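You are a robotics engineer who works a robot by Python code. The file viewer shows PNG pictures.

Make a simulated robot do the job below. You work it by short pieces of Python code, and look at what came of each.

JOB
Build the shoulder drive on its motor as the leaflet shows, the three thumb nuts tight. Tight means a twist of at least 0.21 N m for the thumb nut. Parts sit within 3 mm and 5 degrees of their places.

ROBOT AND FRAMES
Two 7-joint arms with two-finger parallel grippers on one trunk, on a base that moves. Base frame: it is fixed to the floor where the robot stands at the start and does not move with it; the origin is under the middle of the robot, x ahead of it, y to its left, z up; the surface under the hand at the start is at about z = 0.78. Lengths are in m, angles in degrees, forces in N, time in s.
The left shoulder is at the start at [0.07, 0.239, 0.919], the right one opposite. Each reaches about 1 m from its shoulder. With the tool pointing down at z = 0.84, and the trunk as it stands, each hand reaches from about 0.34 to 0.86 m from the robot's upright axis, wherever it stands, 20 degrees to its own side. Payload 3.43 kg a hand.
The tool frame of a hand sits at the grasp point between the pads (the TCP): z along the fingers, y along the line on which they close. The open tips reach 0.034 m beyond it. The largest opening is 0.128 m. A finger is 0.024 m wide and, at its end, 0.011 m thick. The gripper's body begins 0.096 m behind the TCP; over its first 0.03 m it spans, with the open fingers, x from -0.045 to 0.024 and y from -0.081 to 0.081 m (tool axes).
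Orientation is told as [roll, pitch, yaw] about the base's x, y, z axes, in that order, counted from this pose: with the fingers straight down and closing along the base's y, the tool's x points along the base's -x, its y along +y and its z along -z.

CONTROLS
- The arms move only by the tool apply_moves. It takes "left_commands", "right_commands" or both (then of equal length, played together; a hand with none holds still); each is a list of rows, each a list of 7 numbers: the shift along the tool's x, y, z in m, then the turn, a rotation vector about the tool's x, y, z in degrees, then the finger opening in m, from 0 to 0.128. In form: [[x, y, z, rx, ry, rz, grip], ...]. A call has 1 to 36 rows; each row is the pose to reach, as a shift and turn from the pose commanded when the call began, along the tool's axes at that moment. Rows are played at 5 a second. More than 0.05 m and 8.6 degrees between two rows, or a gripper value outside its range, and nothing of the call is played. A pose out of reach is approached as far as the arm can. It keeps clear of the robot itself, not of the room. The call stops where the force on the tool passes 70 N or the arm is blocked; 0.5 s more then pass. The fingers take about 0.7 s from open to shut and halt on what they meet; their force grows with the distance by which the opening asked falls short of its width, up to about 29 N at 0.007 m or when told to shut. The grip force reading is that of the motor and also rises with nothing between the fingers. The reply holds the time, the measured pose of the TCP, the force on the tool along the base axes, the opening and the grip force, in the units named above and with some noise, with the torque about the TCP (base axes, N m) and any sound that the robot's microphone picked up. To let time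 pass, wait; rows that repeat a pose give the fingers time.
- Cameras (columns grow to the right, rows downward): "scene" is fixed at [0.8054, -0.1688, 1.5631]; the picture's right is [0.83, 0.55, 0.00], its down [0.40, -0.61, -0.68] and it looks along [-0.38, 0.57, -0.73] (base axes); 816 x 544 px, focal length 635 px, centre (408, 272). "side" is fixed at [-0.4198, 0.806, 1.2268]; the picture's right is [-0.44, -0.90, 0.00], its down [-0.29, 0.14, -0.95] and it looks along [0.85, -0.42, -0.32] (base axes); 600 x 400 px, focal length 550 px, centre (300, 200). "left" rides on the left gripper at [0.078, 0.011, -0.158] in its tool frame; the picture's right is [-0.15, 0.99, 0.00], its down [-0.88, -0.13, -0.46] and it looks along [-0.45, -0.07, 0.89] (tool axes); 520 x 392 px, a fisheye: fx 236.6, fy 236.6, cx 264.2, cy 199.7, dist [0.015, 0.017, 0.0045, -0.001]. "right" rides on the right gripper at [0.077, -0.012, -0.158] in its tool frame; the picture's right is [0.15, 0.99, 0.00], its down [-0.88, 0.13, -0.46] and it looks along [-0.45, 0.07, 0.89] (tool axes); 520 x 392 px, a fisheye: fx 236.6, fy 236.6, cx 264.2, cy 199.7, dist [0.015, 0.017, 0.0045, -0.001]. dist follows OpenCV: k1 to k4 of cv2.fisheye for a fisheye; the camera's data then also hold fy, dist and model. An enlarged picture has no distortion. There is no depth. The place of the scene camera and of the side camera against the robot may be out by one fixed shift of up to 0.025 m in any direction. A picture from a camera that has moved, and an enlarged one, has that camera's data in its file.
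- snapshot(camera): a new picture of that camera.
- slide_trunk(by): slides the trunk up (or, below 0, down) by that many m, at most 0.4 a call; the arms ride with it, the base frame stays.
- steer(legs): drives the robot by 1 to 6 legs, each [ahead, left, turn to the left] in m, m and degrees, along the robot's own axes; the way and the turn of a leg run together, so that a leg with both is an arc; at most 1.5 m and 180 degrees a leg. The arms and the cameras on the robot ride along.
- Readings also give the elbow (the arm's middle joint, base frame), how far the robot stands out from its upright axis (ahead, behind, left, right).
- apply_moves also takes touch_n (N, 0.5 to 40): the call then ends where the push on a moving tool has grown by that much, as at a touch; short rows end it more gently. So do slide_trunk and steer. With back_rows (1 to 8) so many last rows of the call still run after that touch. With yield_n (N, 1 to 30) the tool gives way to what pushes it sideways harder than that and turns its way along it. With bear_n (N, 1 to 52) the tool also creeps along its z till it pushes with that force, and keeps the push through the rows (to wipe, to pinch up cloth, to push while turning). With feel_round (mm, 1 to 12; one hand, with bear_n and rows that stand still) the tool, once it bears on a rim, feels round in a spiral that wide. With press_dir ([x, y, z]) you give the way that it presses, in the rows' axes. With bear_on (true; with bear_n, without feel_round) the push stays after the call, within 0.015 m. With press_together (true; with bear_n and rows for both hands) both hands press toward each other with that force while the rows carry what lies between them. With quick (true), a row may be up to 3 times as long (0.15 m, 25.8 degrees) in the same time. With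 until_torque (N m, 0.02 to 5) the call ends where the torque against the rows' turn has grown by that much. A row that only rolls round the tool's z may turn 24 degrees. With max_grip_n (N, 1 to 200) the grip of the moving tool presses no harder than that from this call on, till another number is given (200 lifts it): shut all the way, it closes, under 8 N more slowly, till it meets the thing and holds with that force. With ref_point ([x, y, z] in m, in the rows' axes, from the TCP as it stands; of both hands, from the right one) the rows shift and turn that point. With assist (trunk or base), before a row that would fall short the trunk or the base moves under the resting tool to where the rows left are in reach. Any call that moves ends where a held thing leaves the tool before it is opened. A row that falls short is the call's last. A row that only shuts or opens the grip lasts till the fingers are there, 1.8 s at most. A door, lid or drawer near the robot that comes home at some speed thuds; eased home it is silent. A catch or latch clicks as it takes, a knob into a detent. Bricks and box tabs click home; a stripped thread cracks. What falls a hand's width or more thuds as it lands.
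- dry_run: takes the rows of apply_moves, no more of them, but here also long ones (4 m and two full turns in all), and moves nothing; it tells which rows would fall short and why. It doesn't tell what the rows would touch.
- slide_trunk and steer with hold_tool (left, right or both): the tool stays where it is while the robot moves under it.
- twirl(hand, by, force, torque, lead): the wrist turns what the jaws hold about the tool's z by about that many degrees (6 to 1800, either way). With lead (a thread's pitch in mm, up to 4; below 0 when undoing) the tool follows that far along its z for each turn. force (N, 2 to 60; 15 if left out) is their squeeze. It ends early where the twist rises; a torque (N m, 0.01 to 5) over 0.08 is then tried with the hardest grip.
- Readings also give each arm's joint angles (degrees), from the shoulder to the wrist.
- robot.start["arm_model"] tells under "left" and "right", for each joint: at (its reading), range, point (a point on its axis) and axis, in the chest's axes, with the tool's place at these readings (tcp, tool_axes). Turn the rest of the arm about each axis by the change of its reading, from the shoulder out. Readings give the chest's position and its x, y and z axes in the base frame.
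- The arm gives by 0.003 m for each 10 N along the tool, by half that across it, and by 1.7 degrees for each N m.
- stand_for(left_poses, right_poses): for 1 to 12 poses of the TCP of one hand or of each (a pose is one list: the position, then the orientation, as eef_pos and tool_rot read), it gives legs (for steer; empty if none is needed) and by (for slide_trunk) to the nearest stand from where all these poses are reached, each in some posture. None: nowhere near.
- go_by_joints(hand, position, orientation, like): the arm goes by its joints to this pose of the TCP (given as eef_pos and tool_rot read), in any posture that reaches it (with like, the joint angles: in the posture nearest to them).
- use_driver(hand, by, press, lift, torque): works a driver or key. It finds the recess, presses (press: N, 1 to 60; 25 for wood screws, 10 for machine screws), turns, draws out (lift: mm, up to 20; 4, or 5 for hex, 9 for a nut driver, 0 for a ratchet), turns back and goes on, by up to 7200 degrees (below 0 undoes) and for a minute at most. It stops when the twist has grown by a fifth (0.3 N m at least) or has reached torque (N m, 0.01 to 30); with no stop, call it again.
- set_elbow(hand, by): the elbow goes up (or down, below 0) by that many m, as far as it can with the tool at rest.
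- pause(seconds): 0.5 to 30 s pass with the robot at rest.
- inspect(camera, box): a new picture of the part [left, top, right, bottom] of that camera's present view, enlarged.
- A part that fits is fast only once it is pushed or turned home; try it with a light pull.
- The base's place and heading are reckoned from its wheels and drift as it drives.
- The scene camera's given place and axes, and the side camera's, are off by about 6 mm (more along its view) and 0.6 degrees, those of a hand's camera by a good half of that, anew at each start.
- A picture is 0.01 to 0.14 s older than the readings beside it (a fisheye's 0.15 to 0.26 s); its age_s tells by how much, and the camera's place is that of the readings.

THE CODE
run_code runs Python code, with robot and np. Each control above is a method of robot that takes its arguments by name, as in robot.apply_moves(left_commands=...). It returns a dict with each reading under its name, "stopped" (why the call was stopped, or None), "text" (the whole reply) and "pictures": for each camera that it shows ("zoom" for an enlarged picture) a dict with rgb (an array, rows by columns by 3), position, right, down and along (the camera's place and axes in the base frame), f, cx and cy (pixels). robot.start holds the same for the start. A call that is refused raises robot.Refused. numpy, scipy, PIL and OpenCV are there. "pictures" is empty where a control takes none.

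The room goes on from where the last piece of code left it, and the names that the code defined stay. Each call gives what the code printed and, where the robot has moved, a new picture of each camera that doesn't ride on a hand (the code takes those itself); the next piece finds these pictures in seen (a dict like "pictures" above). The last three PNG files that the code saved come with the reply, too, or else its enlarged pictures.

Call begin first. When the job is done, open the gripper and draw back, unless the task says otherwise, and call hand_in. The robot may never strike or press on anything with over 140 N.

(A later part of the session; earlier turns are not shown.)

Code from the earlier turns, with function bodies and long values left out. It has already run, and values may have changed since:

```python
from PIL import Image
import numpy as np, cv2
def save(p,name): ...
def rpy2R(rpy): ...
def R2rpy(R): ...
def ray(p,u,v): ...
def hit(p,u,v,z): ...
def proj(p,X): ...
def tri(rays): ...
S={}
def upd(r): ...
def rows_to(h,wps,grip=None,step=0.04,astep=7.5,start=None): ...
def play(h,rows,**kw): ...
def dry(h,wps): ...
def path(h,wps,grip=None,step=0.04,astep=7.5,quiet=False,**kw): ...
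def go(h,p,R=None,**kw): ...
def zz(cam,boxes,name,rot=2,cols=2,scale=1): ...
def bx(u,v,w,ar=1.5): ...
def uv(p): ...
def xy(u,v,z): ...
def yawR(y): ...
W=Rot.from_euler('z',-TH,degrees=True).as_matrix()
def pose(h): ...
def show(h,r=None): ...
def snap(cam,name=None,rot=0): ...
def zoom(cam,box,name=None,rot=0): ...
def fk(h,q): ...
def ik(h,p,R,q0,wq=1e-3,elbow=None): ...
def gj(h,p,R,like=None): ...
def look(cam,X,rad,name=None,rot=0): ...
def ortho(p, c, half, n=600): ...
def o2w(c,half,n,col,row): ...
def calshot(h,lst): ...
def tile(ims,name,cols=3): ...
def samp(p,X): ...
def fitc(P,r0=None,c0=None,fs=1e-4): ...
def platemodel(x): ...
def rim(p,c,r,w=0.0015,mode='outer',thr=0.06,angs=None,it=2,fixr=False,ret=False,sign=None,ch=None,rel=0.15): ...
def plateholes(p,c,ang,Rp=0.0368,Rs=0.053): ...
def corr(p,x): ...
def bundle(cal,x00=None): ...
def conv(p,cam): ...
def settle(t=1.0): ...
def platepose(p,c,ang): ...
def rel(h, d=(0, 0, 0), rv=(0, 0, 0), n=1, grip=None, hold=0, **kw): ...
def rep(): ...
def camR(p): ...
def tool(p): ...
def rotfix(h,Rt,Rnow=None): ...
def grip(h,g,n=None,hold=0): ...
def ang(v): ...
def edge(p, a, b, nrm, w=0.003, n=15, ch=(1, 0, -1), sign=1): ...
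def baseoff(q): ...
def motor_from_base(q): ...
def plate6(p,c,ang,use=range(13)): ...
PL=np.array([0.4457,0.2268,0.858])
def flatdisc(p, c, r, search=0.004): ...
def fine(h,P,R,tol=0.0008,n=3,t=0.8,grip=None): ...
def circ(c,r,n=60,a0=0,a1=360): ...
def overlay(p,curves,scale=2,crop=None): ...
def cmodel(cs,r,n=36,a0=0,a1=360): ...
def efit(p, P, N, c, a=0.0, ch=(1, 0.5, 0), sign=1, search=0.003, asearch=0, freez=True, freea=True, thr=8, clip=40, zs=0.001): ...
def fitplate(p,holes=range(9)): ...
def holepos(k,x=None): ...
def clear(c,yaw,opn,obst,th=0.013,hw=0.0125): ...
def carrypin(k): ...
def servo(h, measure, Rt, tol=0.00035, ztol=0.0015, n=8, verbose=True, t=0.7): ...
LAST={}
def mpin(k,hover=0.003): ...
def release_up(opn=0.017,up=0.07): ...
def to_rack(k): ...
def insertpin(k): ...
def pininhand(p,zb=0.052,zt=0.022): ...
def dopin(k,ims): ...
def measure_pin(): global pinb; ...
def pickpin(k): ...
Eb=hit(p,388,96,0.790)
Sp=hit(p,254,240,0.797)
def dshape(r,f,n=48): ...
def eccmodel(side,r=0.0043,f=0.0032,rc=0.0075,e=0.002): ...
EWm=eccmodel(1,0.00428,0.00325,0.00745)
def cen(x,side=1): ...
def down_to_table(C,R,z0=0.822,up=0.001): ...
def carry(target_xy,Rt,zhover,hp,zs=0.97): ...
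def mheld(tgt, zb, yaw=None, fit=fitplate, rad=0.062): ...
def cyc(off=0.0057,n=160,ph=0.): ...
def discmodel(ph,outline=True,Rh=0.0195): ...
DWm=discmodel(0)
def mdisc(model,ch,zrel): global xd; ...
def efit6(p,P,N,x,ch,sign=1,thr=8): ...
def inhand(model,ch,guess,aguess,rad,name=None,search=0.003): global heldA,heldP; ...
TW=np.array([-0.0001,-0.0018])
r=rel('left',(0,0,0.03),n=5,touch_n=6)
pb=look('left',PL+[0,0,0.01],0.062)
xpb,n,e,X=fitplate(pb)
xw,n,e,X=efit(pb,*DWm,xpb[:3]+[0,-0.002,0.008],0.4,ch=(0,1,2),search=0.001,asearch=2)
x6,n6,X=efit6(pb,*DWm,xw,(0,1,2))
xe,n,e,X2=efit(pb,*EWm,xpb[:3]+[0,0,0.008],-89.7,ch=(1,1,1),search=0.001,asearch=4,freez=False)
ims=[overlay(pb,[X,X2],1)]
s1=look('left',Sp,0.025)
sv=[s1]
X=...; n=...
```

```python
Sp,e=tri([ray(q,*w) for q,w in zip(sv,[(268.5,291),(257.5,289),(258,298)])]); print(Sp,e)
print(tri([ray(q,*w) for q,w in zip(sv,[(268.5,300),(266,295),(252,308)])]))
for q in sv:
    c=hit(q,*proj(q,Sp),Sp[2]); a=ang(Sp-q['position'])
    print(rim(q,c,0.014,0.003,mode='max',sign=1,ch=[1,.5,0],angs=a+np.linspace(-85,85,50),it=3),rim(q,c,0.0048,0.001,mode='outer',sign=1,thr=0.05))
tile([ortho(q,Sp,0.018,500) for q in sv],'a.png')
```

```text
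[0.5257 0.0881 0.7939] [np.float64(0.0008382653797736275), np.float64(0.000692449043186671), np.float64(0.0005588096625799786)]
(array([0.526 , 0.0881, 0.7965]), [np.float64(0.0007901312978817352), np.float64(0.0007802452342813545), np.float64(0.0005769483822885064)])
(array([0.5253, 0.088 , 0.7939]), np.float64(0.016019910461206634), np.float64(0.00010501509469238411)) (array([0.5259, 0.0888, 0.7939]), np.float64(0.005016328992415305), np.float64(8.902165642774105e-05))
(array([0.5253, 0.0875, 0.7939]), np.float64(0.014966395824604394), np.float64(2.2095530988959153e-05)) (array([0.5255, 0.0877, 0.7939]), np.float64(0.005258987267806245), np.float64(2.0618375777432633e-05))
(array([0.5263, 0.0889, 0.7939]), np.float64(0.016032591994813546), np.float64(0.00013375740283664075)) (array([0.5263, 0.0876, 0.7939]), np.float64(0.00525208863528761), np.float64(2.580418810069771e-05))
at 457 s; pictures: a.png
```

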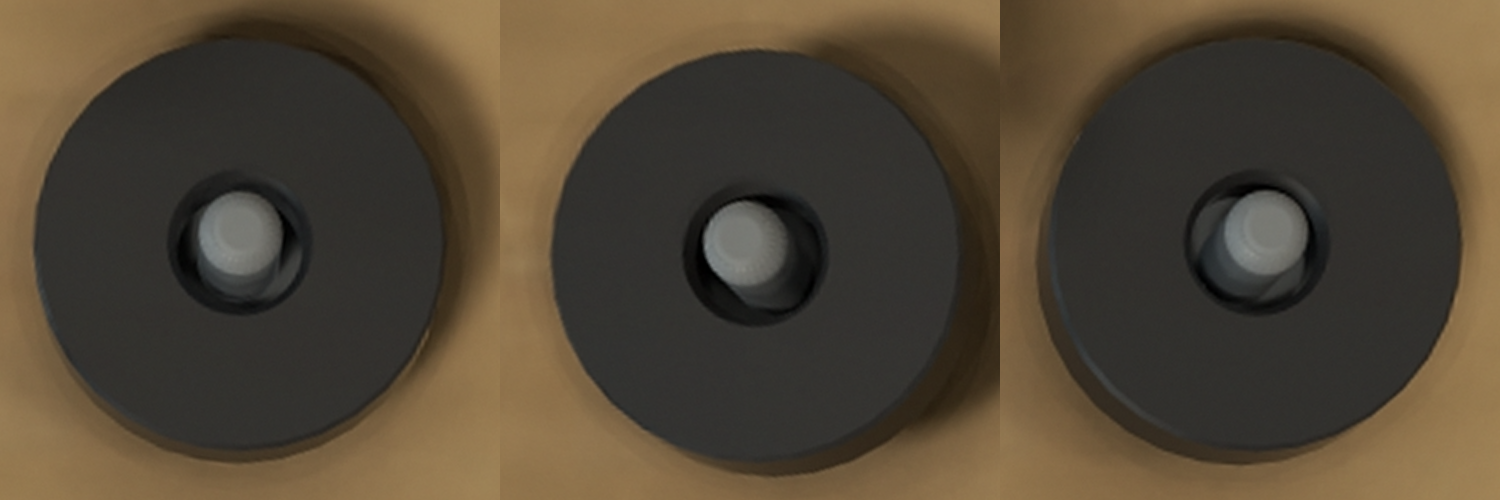

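```python
Rg=yawR(0)
path('left',[([Sp[0],Sp[1],0.87],Rg),([Sp[0],Sp[1],0.842],Rg)],grip=0.044); settle()
def spmodel(p,c):
    a=ang(c-p['position']); P,N=cmodel([[0,0,0]],0.01495,50,a-85,a+85); P2,N2=cmodel([[0,0,0]],0.00525,40); return np.r_[P,P2],np.r_[N,N2]
def mspacer():
    p=look('left',Sp,0.025); x,n,e,X=efit(p,*spmodel(p,Sp),Sp,0,ch=(1,.7,.3),search=0.003,freez=False,freea=False,thr=2,clip=12); t,R=tool(p); LAST.update(p=p,X=X,n=n); assert n>35,n
    return x[:3]-(t+R@[0,0,0.0293]),R,None
ok,d=servo('left',mspacer,Rg,tol=0.0007,ztol=0.0008,n=7); show('left'); im0=overlay(LAST['p'],[LAST['X']],1)
zs_=0.0293-d[2]
grip('left',0.0,14,hold=1)
r=rel('left',(0,0,0.02),n=5); settle(); show('left')
t,R=pose('left'); p=look('left',t+R@[0,0,zs_],0.022); t,R=tool(p); c=t+R@[0,0,zs_]
x,n,e,X=efit(p,*spmodel(p,c),c,0,ch=(1,.7,.3),search=0.003,freez=False,freea=False,thr=2,clip=12); heldP=R.T@(x[:3]-t); heldA=0; print(heldP*1e3,n)
tile([im0,overlay(p,[X],1)],'a.png'); look('scene',c,0.03,'b.png');
```

```text
left pos [0.5249 0.0872 0.843 ] rpy [ 0.   0.  -0.1] F [ 0.   0.3 -0.4] M [-0.02 -0.03  0.  ] open 0.048 gf 0.0 stop None
  err [  1.64   0.01 -19.78] None [0.1 0.  0. ]
  err [-0.78 -0.02 -0.62] None [ 0.  -0.  -0.1]
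  err [-0.37  0.08  0.31] None [ 0.  -0.1 -0.1]
left pos [0.5277 0.0879 0.8232] rpy [ 0.   0.1 -0.1] F [-0.1 -0.4  0. ] M [0.   0.   0.03] open 0.0439 gf 0.1 stop None
left pos [0.528  0.0878 0.8232] rpy [ 0.2  0.1 -0.1] F [0.2 0.2 0.9] M [ 0.04 -0.04 -0.01] open 0.0293 gf 13.1 stop None
left pos [0.5254 0.0873 0.8431] rpy [ 0.2  0.1 -0. ] F [ 0.5 -1.1 -0.4] M [ 0.01 -0.    0.02] open 0.029 gf 13.1 stop None
[ 0.1422 -0.0364 28.9855] 49
at 466 s; pictures: scene, side, a.png, b.png
```

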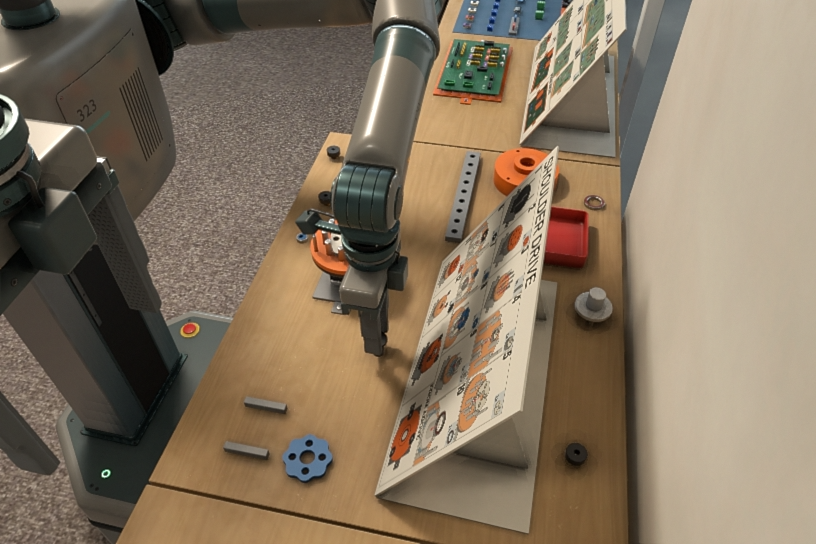

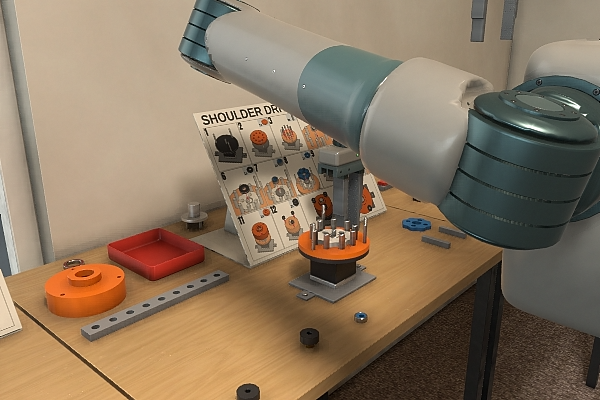

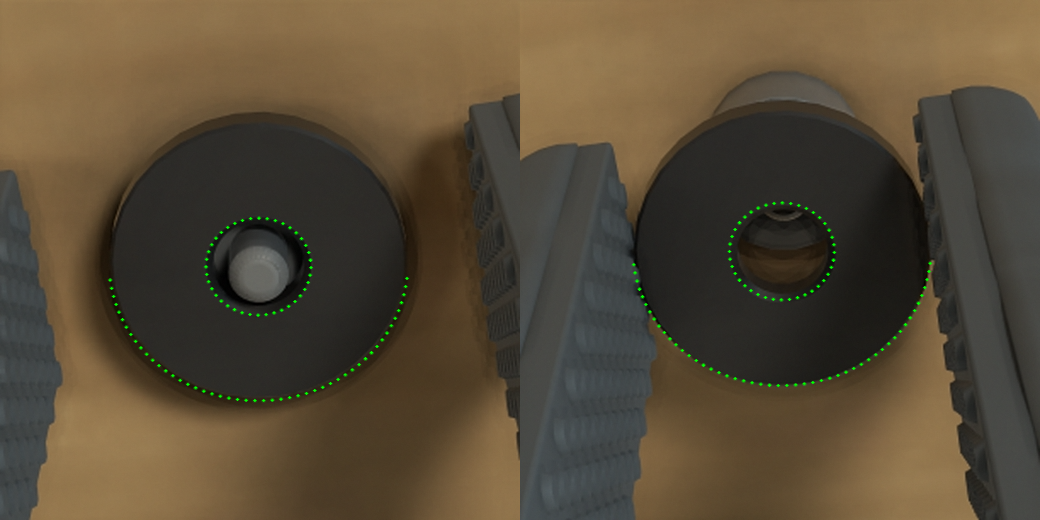

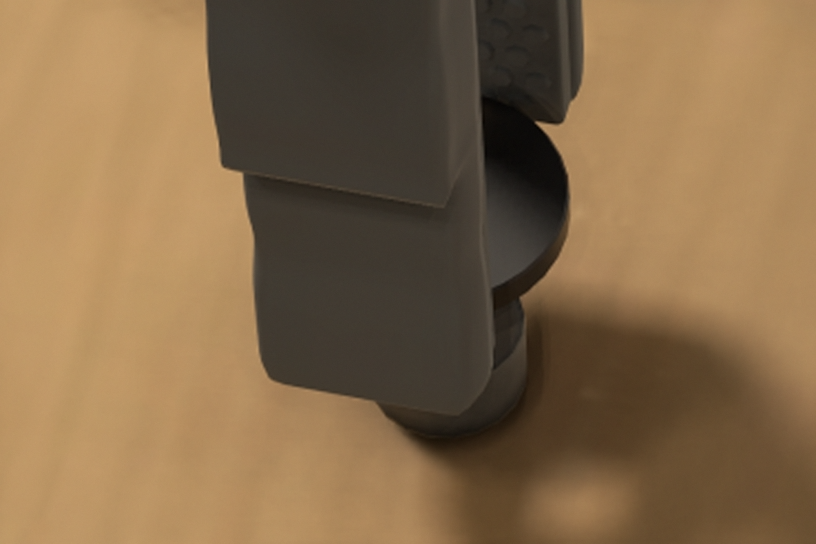

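```python
SO=np.array([-0.0001,0.0003,0]); Rt=yawR(10.4)
carry(PL[:2],Rt,0.858+0.025+0.010,heldP)
ok,d=servo('left',mheld(SO,0.025+0.0055+0.001),Rt,tol=0.0005)
r=rel('left',(0,0,-0.0065),n=5,touch_n=3); show('left'); settle(0.5)
assert not r['stopped']
ok,d=servo('left',mheld(SO,0.0185+0.004+0.002),Rt,tol=0.0005,ztol=0.0015)
r=rel('left',(0,0,-0.016),n=14,touch_n=3); show('left'); settle(0.5)
print(mheld(SO,0.012)()[0]*1e3)
Image.fromarray(overlay(LAST['p'],[LAST['X']])).save('a.png')
tile([look('side',PL+[0,0,0.02],0.04)['rgb'],look('scene',PL+[0,0,0.02],0.04)['rgb']],'c.png')
```

```text
left pos [0.446  0.2265 0.9248] rpy [-0.2 -0.1 10.5] F [-0.7  0.3  0. ] M [-0.01  0.03  0.  ] open 0.029 gf 12.9 stop None
  err [-0.59  0.3  -6.55] None [-0.3 -0.  10.5]
  err [ 0.04 -0.1   1.13] None [-0.3 -0.  10.5]
left pos [0.446  0.2262 0.9107] rpy [-0.2 -0.1 10.5] F [0.2 0.3 0.2] M [-0.03 -0.01  0.  ] open 0.029 gf 12.6 stop None
  err [-0.66  0.3   1.12] None [-0.1 -0.2 10.5]
  err [-0.27 -0.56 -0.09] None [-0.2 -0.1 10.5]
  err [ 0.17 -0.32  0.36] None [-0.2 -0.1 10.5]
left pos [0.4446 0.2276 0.9006] rpy [-0.2  0.  10.5] F [0.5 0.1 0.6] M [0.01 0.04 0.  ] open 0.029 gf 13.6 stop stopped in row 12 (left hand): the force on the tool changed by as much as was asked; the commanded pose now lies on the row's line, as far along as the tool got
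[ 0.3639  0.7144 -1.2254]
at 479 s; pictures: scene, side, a.png, c.png
```

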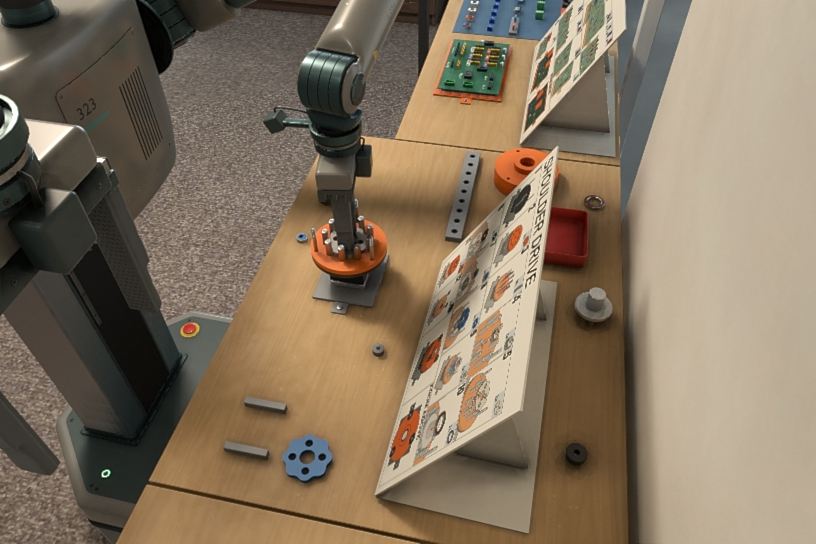

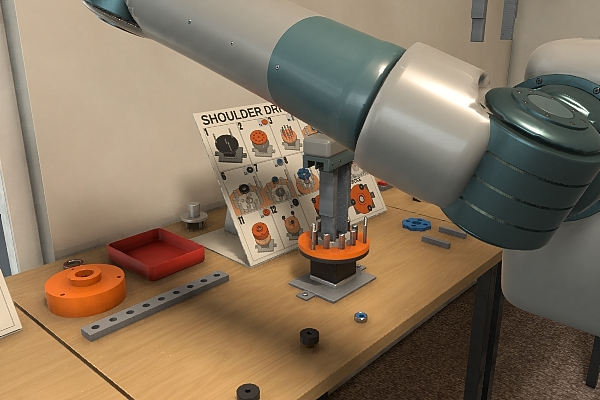

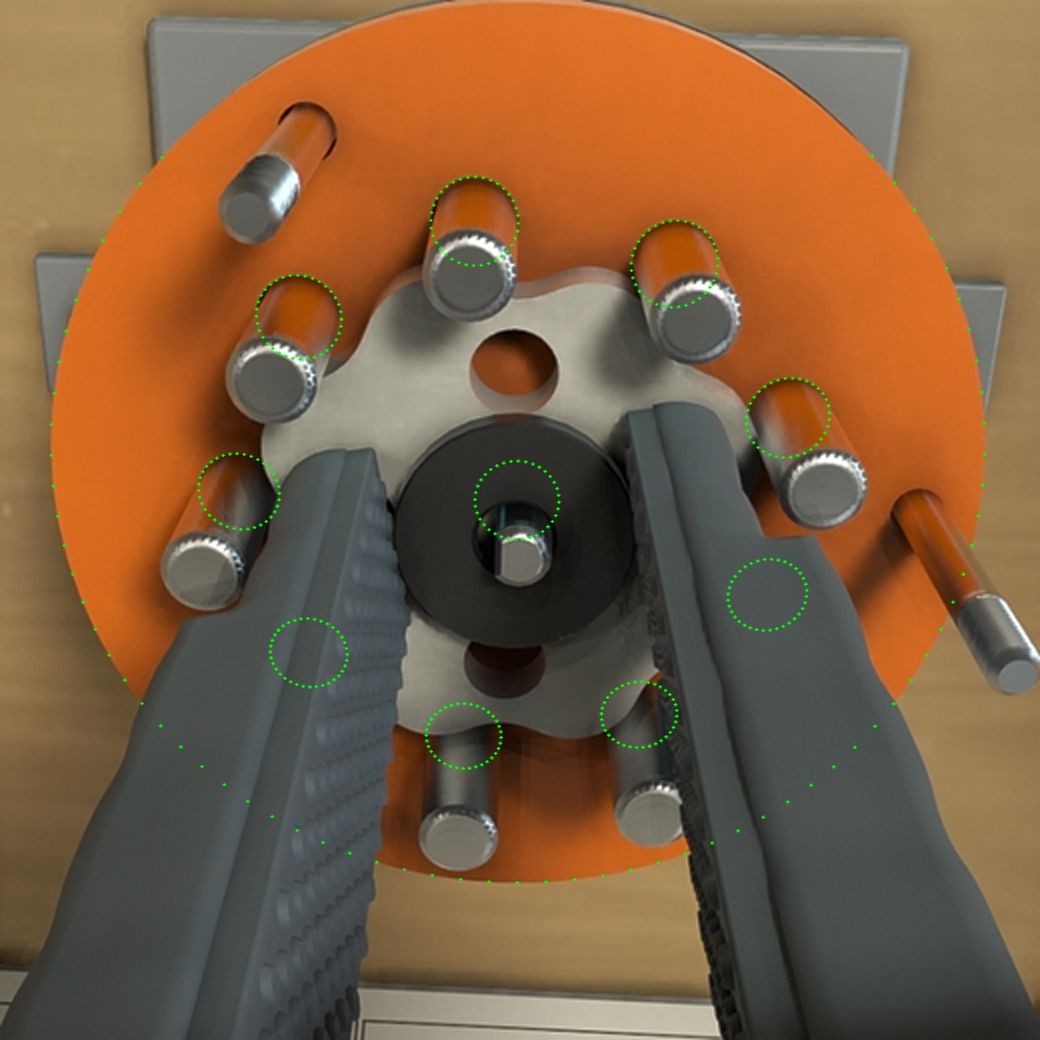

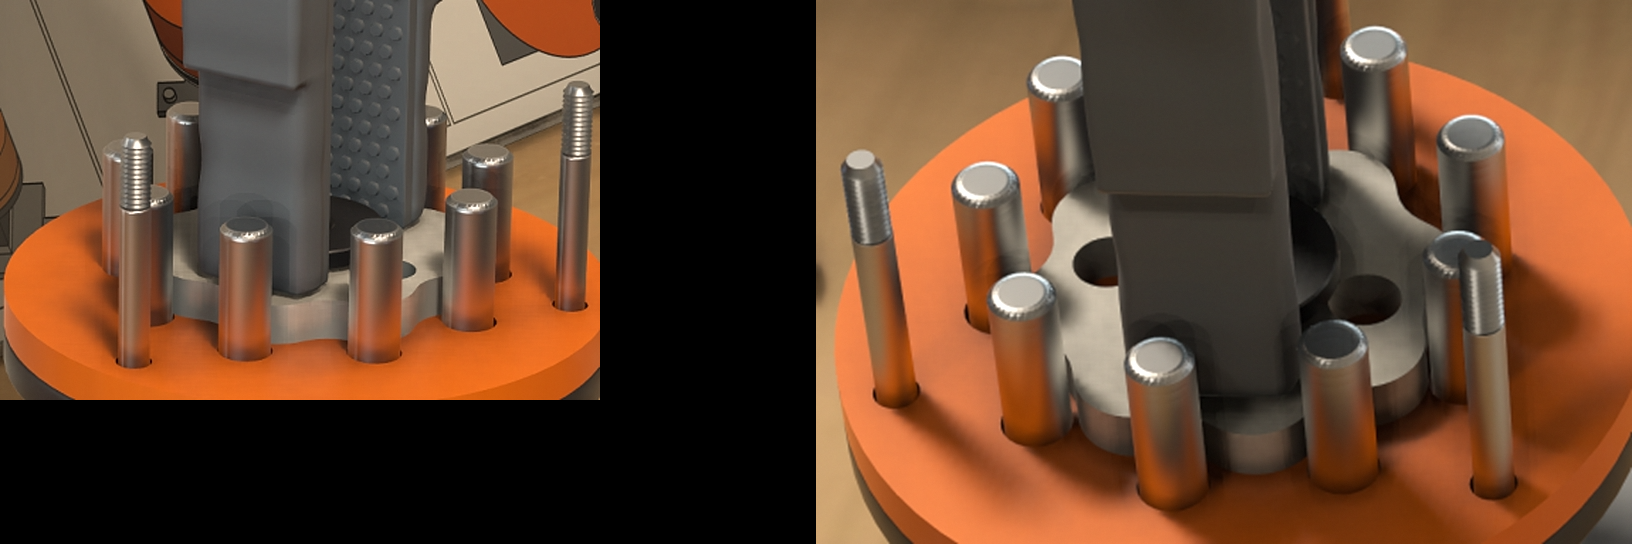

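```python
grip('left',0.0325,hold=1)
r=rel('left',(0,0,0.022),n=10,touch_n=3); show('left')
assert not r['stopped']
rel('left',(0,0,0.02),n=1); go('left',[0.465,0.227,0.96],yawR(0),grip=0.1); settle()
pb=look('left',PL+[0,0,0.01],0.062); xpb,n,e,X=fitplate(pb); print(xpb,n)
sh=look('left',xpb[:3]+[0,0,0.018],0.012)
tile([pb['rgb'],ortho(sh,xpb[:3]+[0,0,0.0185],0.008,520),look('side',PL+[0,0,0.02],0.04)['rgb']],'a.png')
path('left',[([0.39,0.29,0.97],yawR(0)),([0.375,0.30,0.93],yawR(0))],grip=0.06); settle()
e2=look('left',Eb,0.02); Image.fromarray(ortho(e2,[Eb[0],Eb[1],0.789],0.016,640)).save('b.png'); print(S['left_joint angles'])
```

```text
left pos [0.4447 0.2277 0.9005] rpy [-0.   0.1 10.6] F [ 0.4 -0.3  0.3] M [ 0.02  0.   -0.01] open 0.0329 gf 0.0 stop None
left pos [0.4452 0.2265 0.9224] rpy [-0.1  0.  10.6] F [-0.  -0.6  0.4] M [0.01 0.02 0.01] open 0.0329 gf 0.1 stop None
left pos [0.4646 0.2256 0.9583] rpy [-0.   0.2 -0.1] F [ 0.3 -0.6  1.2] M [0. 0. 0.] open 0.0996 gf 0.0 stop None
[ 0.4451  0.2256  0.8582 30.2522] 168
left pos [0.3757 0.3026 0.929 ] rpy [-0.1 -0.4  0. ] F [ 0.  -0.2  0.5] M [ 0.02  0.03 -0.06] open 0.0597 gf 0.2 stop None
[117.1, 27.2, -105.9, 138.9, 103.8, -70.5, 106.2]
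at 488 s; pictures: scene, side, a.png, b.png
```

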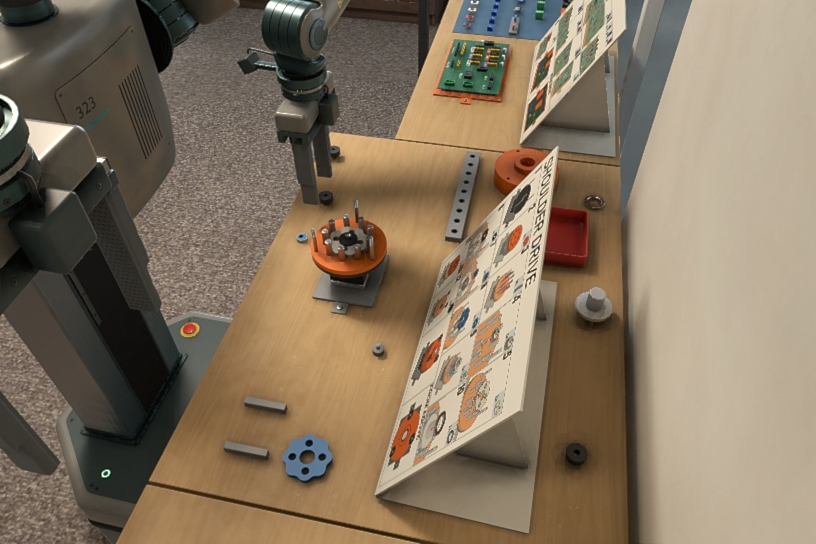

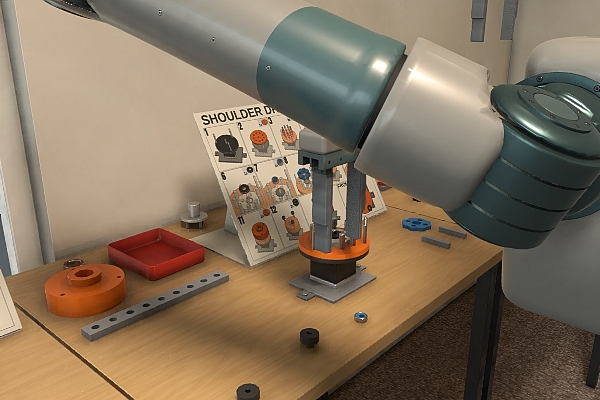

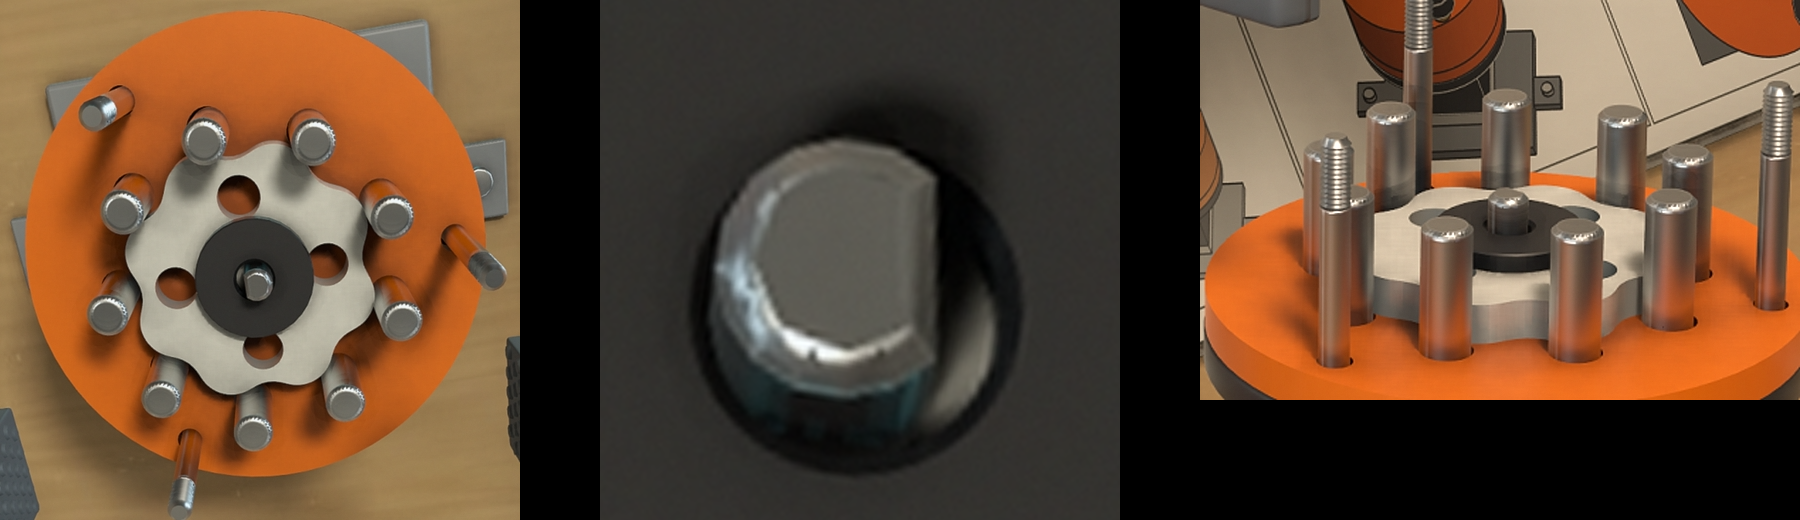

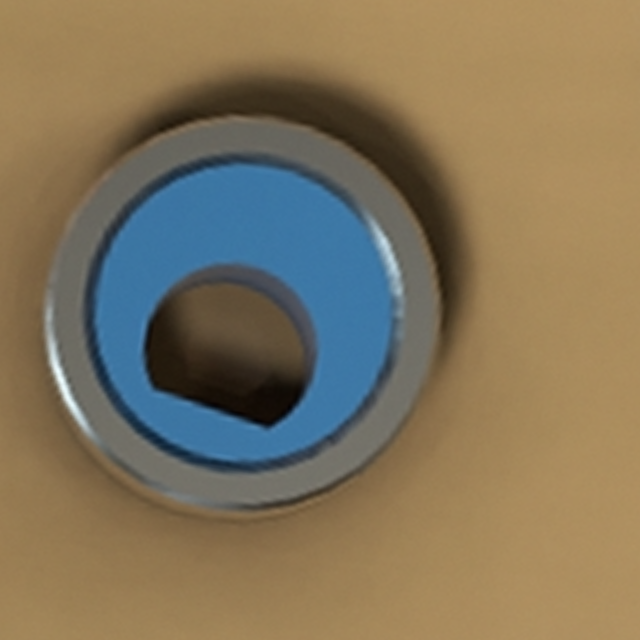

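```python
SO=np.array([0.0,0.0004,0])
EBm=eccmodel(-1,0.00428,0.00325,0.00745)
g0=o2w([Eb[0],Eb[1],0.789],0.016,640,231,348)
xe,n,e,X=efit(e2,*EBm,g0,161.6,ch=(-.5,.3,1),search=0.001,asearch=4,freez=False); print(xe,n,e)
Image.fromarray(overlay(e2,[X],1)).save('a.png')
r=upd(robot.slide_trunk(by=0.16)); show('left'); print(S['chest position'])
gy=xe[3]-270.3; C=cen(xe,-1); print(gy,C)
dry('left',[([C[0],C[1]+0.01,0.96],yawR(gy)),([C[0],C[1],0.9],yawR(gy)),([C[0],C[1],0.815],yawR(gy))])
```

```text
[  0.3317   0.2971   0.789  161.0104] 111 0.04122420164807566
left pos [0.3758 0.3016 1.0888] rpy [ 0.  -0.4 -0. ] F [-0.1  0.3  0.1] M [-0.    0.02  0.  ] open 0.0597 gf 0.0 stop None
[-0.073, 0.1997, 1.2565]
-109.28959705939468 [0.3336 0.2964 0.789 ]
left hand would fall short: row 3 (row 3: joint 4 at its end (1 is at the shoulder); short by 0.032 m and 26.0 degrees; another posture of the arm reaches the last pose; with assist the robot looks for a place from which the rows are in reach)
at 491 s; pictures: scene, side, a.png
```

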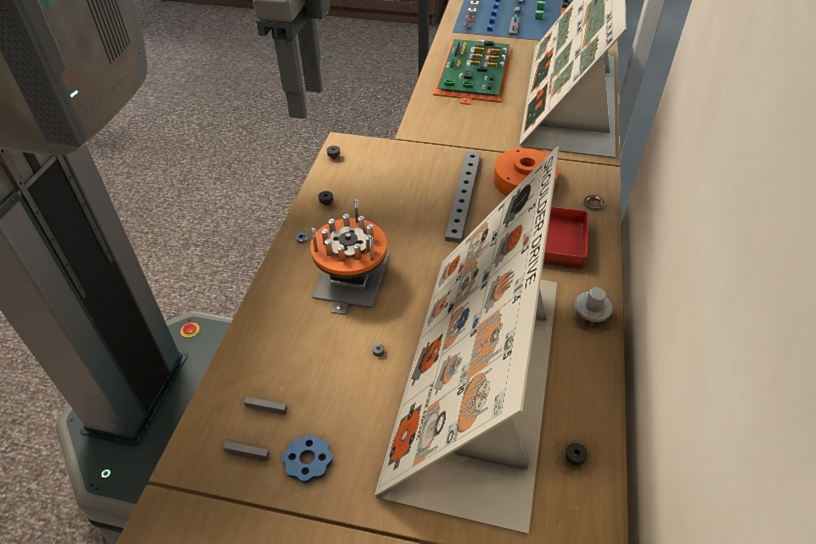

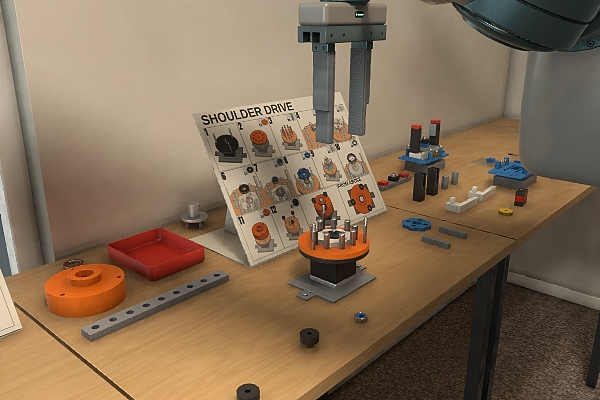

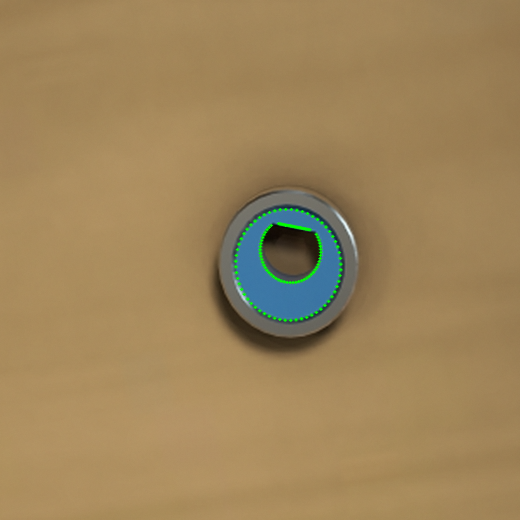

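```python
path('left',[([0.43,0.33,1.08],yawR(-30)),([0.43,0.33,0.98],yawR(gy))]); print(S['left_joint angles'])
r=upd(robot.slide_trunk(by=0.11,hold_tool='left')); show('left'); print(S['chest position'],S['left_joint angles'],W@S['left_elbow'])
dry('left',[([C[0]+0.01,C[1]+0.01,0.96],yawR(gy)),([C[0],C[1],0.9],yawR(gy)),([C[0],C[1],0.815],yawR(gy)),([C[0],C[1],0.96],yawR(gy)),([0.445,0.227,0.96],yawR(0)),([0.445,0.227,0.9],yawR(0))]);
```

```text
left pos [0.4299 0.3297 0.9817] rpy [  -0.2    0.  -109.5] F [-0.   0.8 -0.3] M [ 0.02 -0.02  0.03] open 0.0597 gf 0.0 stop None
[101.4, 31.9, -110.5, 132.7, 87.4, -72.9, -9.9]
left pos [0.4285 0.3308 0.9812] rpy [  -0.1    0.1 -109.2] F [-0.4  0.4 -0.2] M [ 0.02 -0.02  0.01] open 0.0597 gf 0.0 stop None
[-0.0715, 0.201, 1.3651] [89.9, 30.0, -117.4, 128.1, 72.1, -68.7, -7.7] [0.4568 0.6418 1.3495]
every row is in reach
at 497 s; pictures: scene, side
```

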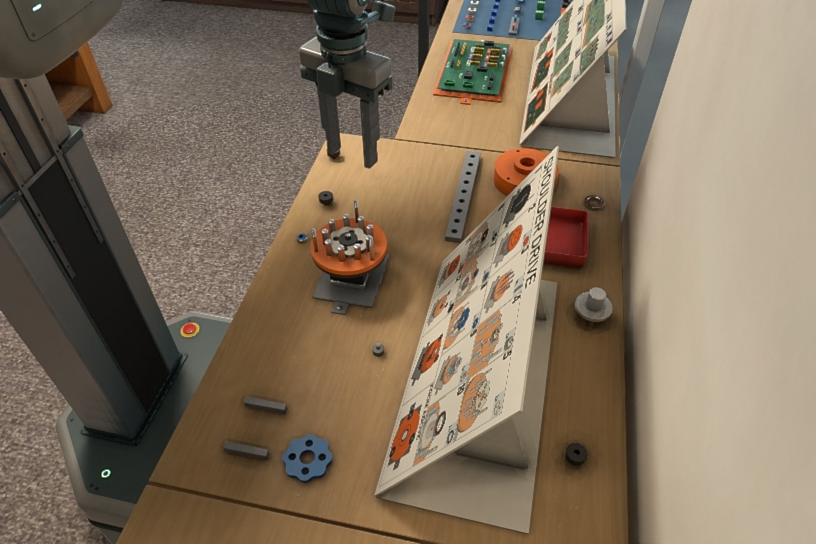

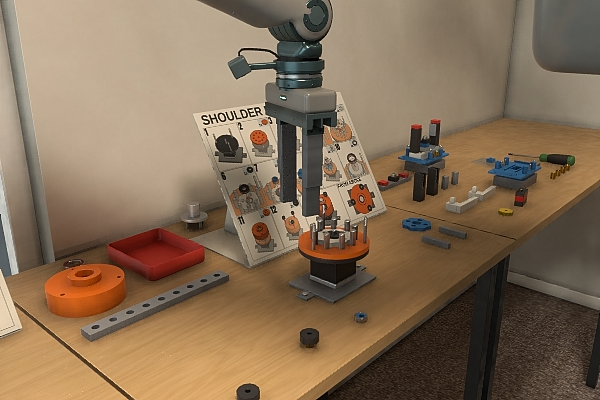

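```python
Rg=yawR(gy)
path('left',[([C[0]+0.01,C[1]+0.01,0.96],Rg),([C[0],C[1],0.9],Rg),([C[0],C[1],0.838],Rg)],grip=0.034,step=0.03); settle(); print(S['left_joint angles'])
chb=(-.5,.3,1)
p=look('left',C,0.025); xe,n,e,X=efit(p,*EBm,xe[:3],xe[3],ch=chb,search=0.004,asearch=2,freez=False); print(xe,n,tool(p)[0]); assert n>70
C=cen(xe,-1); zt=down_to_table(C,Rg,up=0.0015)
p=look('left',C,0.025); x0,n,e,X=efit(p,*EBm,xe[:3],xe[3],ch=chb,search=0.003,asearch=2,freez=False); t,R=tool(p); print(x0,n,R.T@(cen(x0,-1)-t))
grip('left',0.0,20,hold=1); zg=pose('left')[0][2]
rel('left',(0,0,0.025),n=4); settle(); show('left')
ztop=zg-zt+0.0343-0.008; print(zt,zg,ztop)
t,R=pose('left'); p=look('left',t+R@[0,0,ztop],0.02); t,R=tool(p)
x1,n,e,X=efit(p,*EBm,t+R@[0,-0.002,ztop],xe[3],ch=chb,search=0.003,asearch=6,freez=False); heldP=R.T@(x1[:3]-t); heldA=x1[3]-R2rpy(R)[2]; print(n,heldP*1e3,heldA)
Image.fromarray(overlay(p,[X],1)).save('a.png'); look('side',t+R@[0,0,ztop],0.03,'b.png');
```

```text
left pos [0.3335 0.2959 0.8389] rpy [   0.    -0.2 -109.3] F [ 0.3 -0.6  0.6] M [ 0.    0.01 -0.01] open 0.0347 gf 0.0 stop None
[69.9, 21.5, -124.7, 124.7, 47.8, -69.7, 7.9]
[  0.3344   0.2964   0.789  158.2331] 86 [0.3343 0.2959 0.8375]
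left pos [0.3374 0.2955 0.814 ] rpy [   0.    -0.2 -109.3] F [ 0.5  0.7 -0.9] M [ 0.02 -0.01 -0.02] open 0.0347 gf 0.0 stop stopped in row 8 (left hand): the force on the tool changed by as much as was asked; the commanded pose now lies on the row's line, as far along as the tool got
left pos [0.3371 0.2954 0.8164] rpy [   0.    -0.2 -109.3] F [0.8 0.8 0.2] M [0.04 0.02 0.  ] open 0.0347 gf 0.1 stop None
[  0.3339   0.2975   0.789  157.7848] 83 [ 0.0012 -0.0004  0.0263]
left pos [0.337  0.2954 0.8166] rpy [   0.2    0.2 -109.2] F [ 0.5 -0.4  0.9] M [ 0.01  0.04 -0.01] open 0.0189 gf 16.9 stop None
left pos [0.337  0.2949 0.8402] rpy [   0.2    0.2 -109.3] F [-0.2 -0.2  0.4] M [-0.01  0.04  0.  ] open 0.0189 gf 16.9 stop None
0.814 0.8166 0.028900000000000044
75 [-0.1115 -2.134  28.8992] 269.8352370546335
at 511 s; pictures: scene, side, a.png, b.png
```

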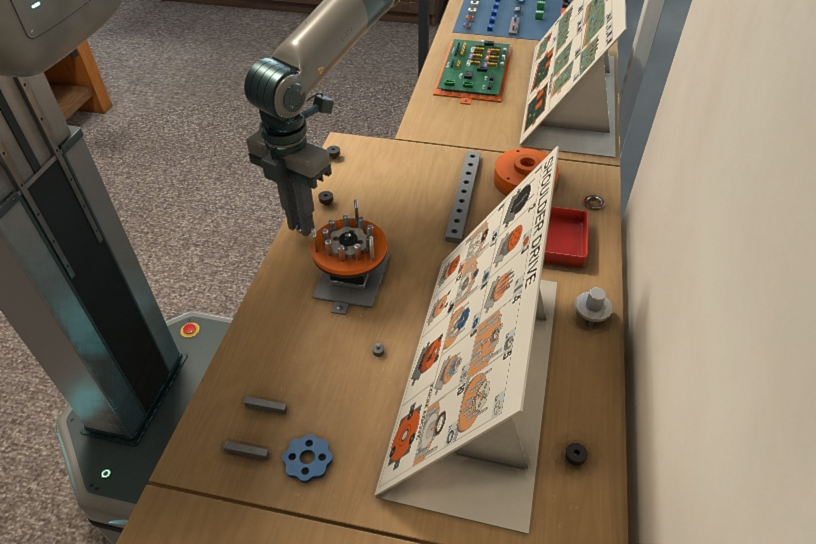

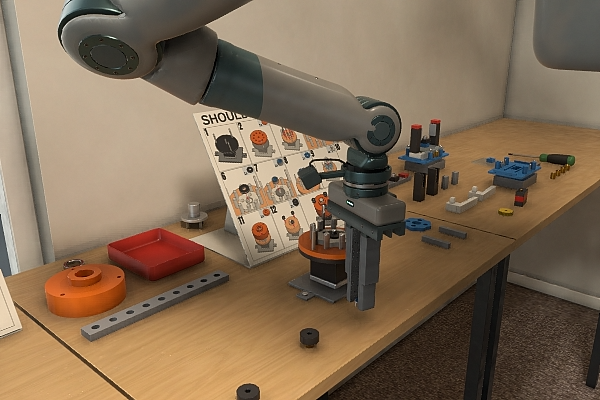

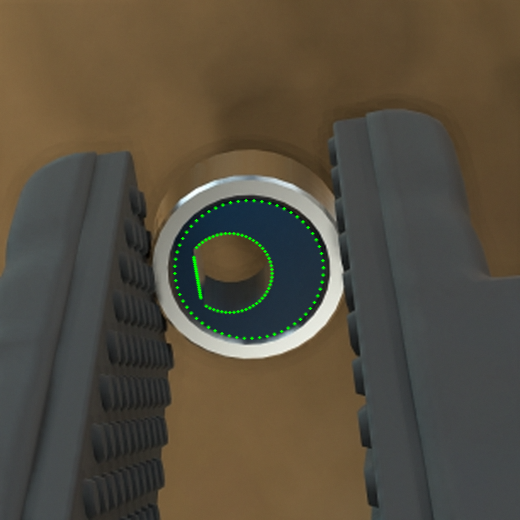

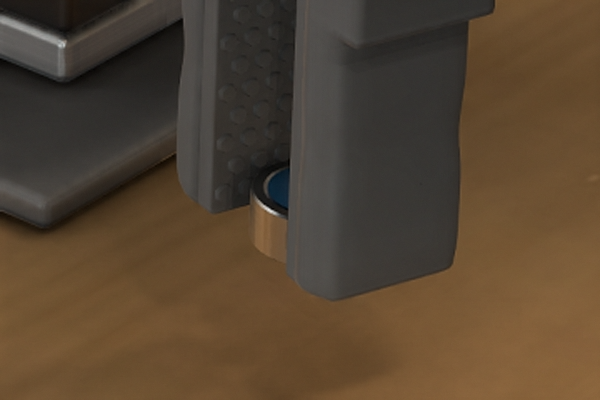

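```python
ztop=0.0286; Rt=yawR(270.3-heldA)
p0,R=pose('left'); path('left',[([p0[0],p0[1],0.90],R),([p0[0]+0.02,p0[1],0.96],R)],step=0.03,quiet=True)
carry(PL[:2],Rt,0.858+0.025+0.016,heldP,zs=0.965); print(S['left_joint angles'])
t,R=pose('left'); p=look('left',t+R@[0,0,ztop],0.02); t,R=tool(p)
x1,n,e,X=efit(p,*EBm,t+R@[0,-0.002,ztop],heldA+R2rpy(R)[2],ch=chb,search=0.002,asearch=5,freez=False,thr=4); print(n,R.T@(x1[:3]-t)*1e3,x1[3]-R2rpy(R)[2])
Image.fromarray(overlay(p,[X],2)).save('a.png'); Image.fromarray(np.clip(ortho(p,x1[:3],0.012,600)*1.6,0,255).astype(np.uint8)).save('b.png')
```

```text
left pos [0.4436 0.2287 0.9282] rpy [-0.2  0.   0.2] F [-0.5 -1.   0.2] M [-0.03 -0.01  0.  ] open 0.0189 gf 17.5 stop None
[70.5, 19.3, -100.7, 114.5, 65.7, -82.4, 98.9]
104 [-0.0405 -2.0525 28.6002] 270.52375283099377
at 518 s; pictures: scene, side, a.png, b.png
```

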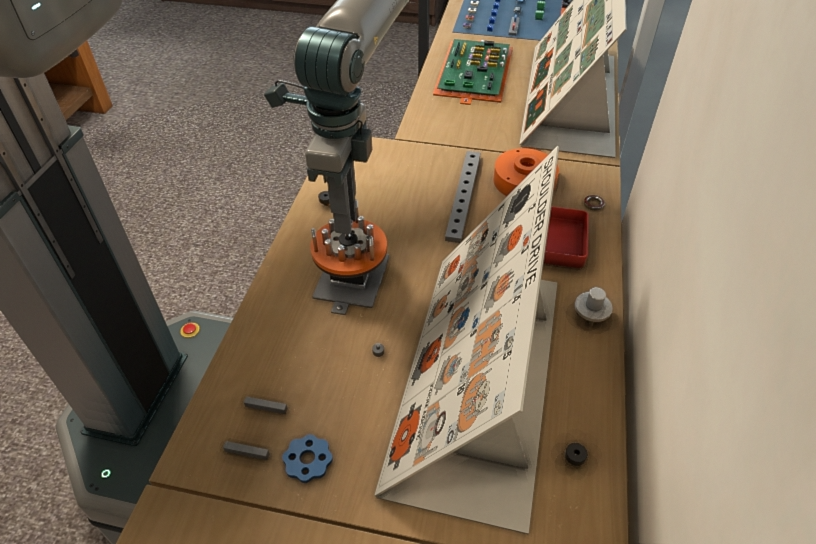

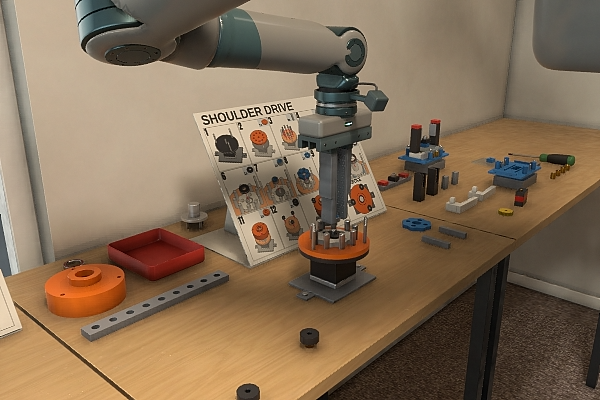

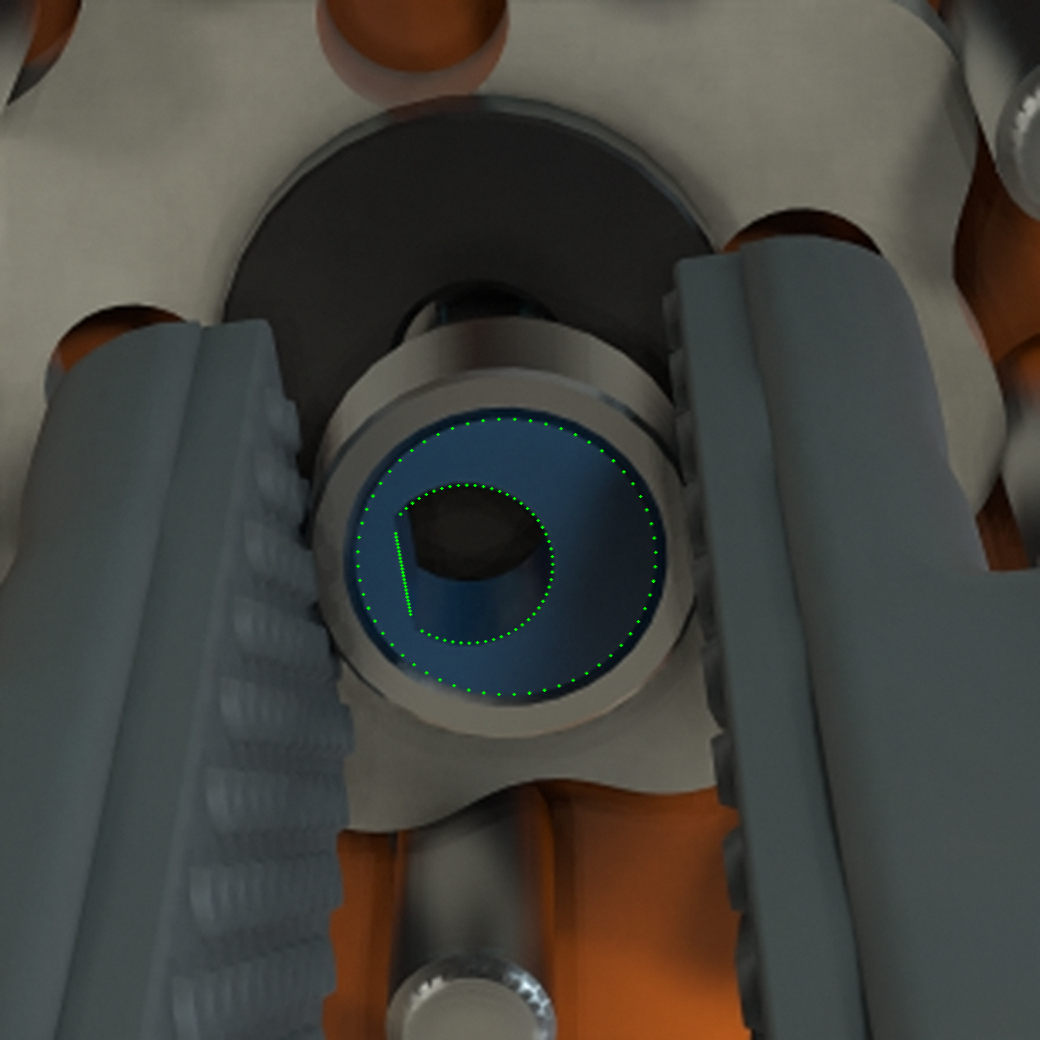

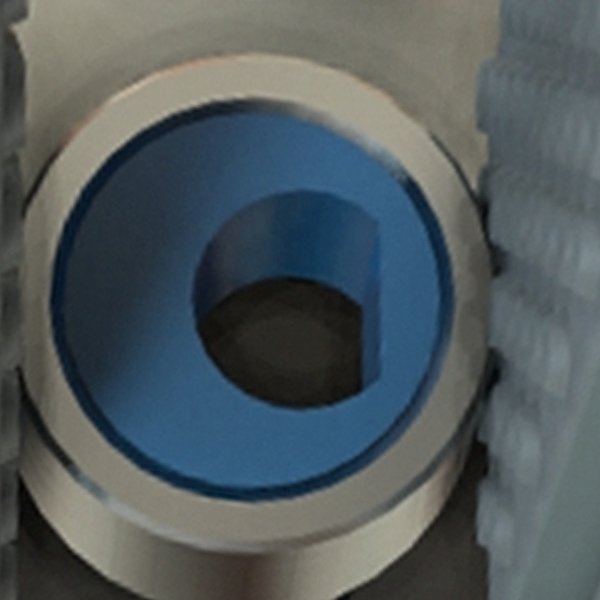

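```python
heldP=R.T@(x1[:3]-t); heldA=x1[3]-R2rpy(R)[2]-360; Rt=yawR(-89.7-heldA)
ok,d=servo('left',mheld(SO,0.0185+0.008+0.0025,-89.7),Rt,n=10)
r=rel('left',(0,0,-0.013),n=11,touch_n=3); show('left'); settle(0.5)
d=mheld(SO,0.020,-89.7)(); print(d[0]*1e3,d[2])
t,R=pose('left'); look('left',t+R@heldP,0.02,'a.png'); look('side',PL+[0,0,0.02],0.04,'b.png');
```

```text
err [  0.84   0.72 -13.92] -0.57 [-0.3  0.1  0.3]
  err [-0.2  -0.38 -1.34] -0.57 [-0.3 -0.   0.4]
  err [ 0.04 -0.11 -0.49] -0.08 [-0.2  0.  -0.2]
left pos [0.4455 0.2291 0.9123] rpy [-0.1  0.  -0.2] F [ 0.3  1.4 -0.7] M [ 0.07 -0.07  0.  ] open 0.0189 gf 17.6 stop stopped in row 7 (left hand): the force on the tool changed by as much as was asked; the commanded pose now lies on the row's line, as far along as the tool got
[-0.0449  0.5308 -5.4715] -0.06078440006028529
at 523 s; pictures: scene, side, a.png, b.png
```

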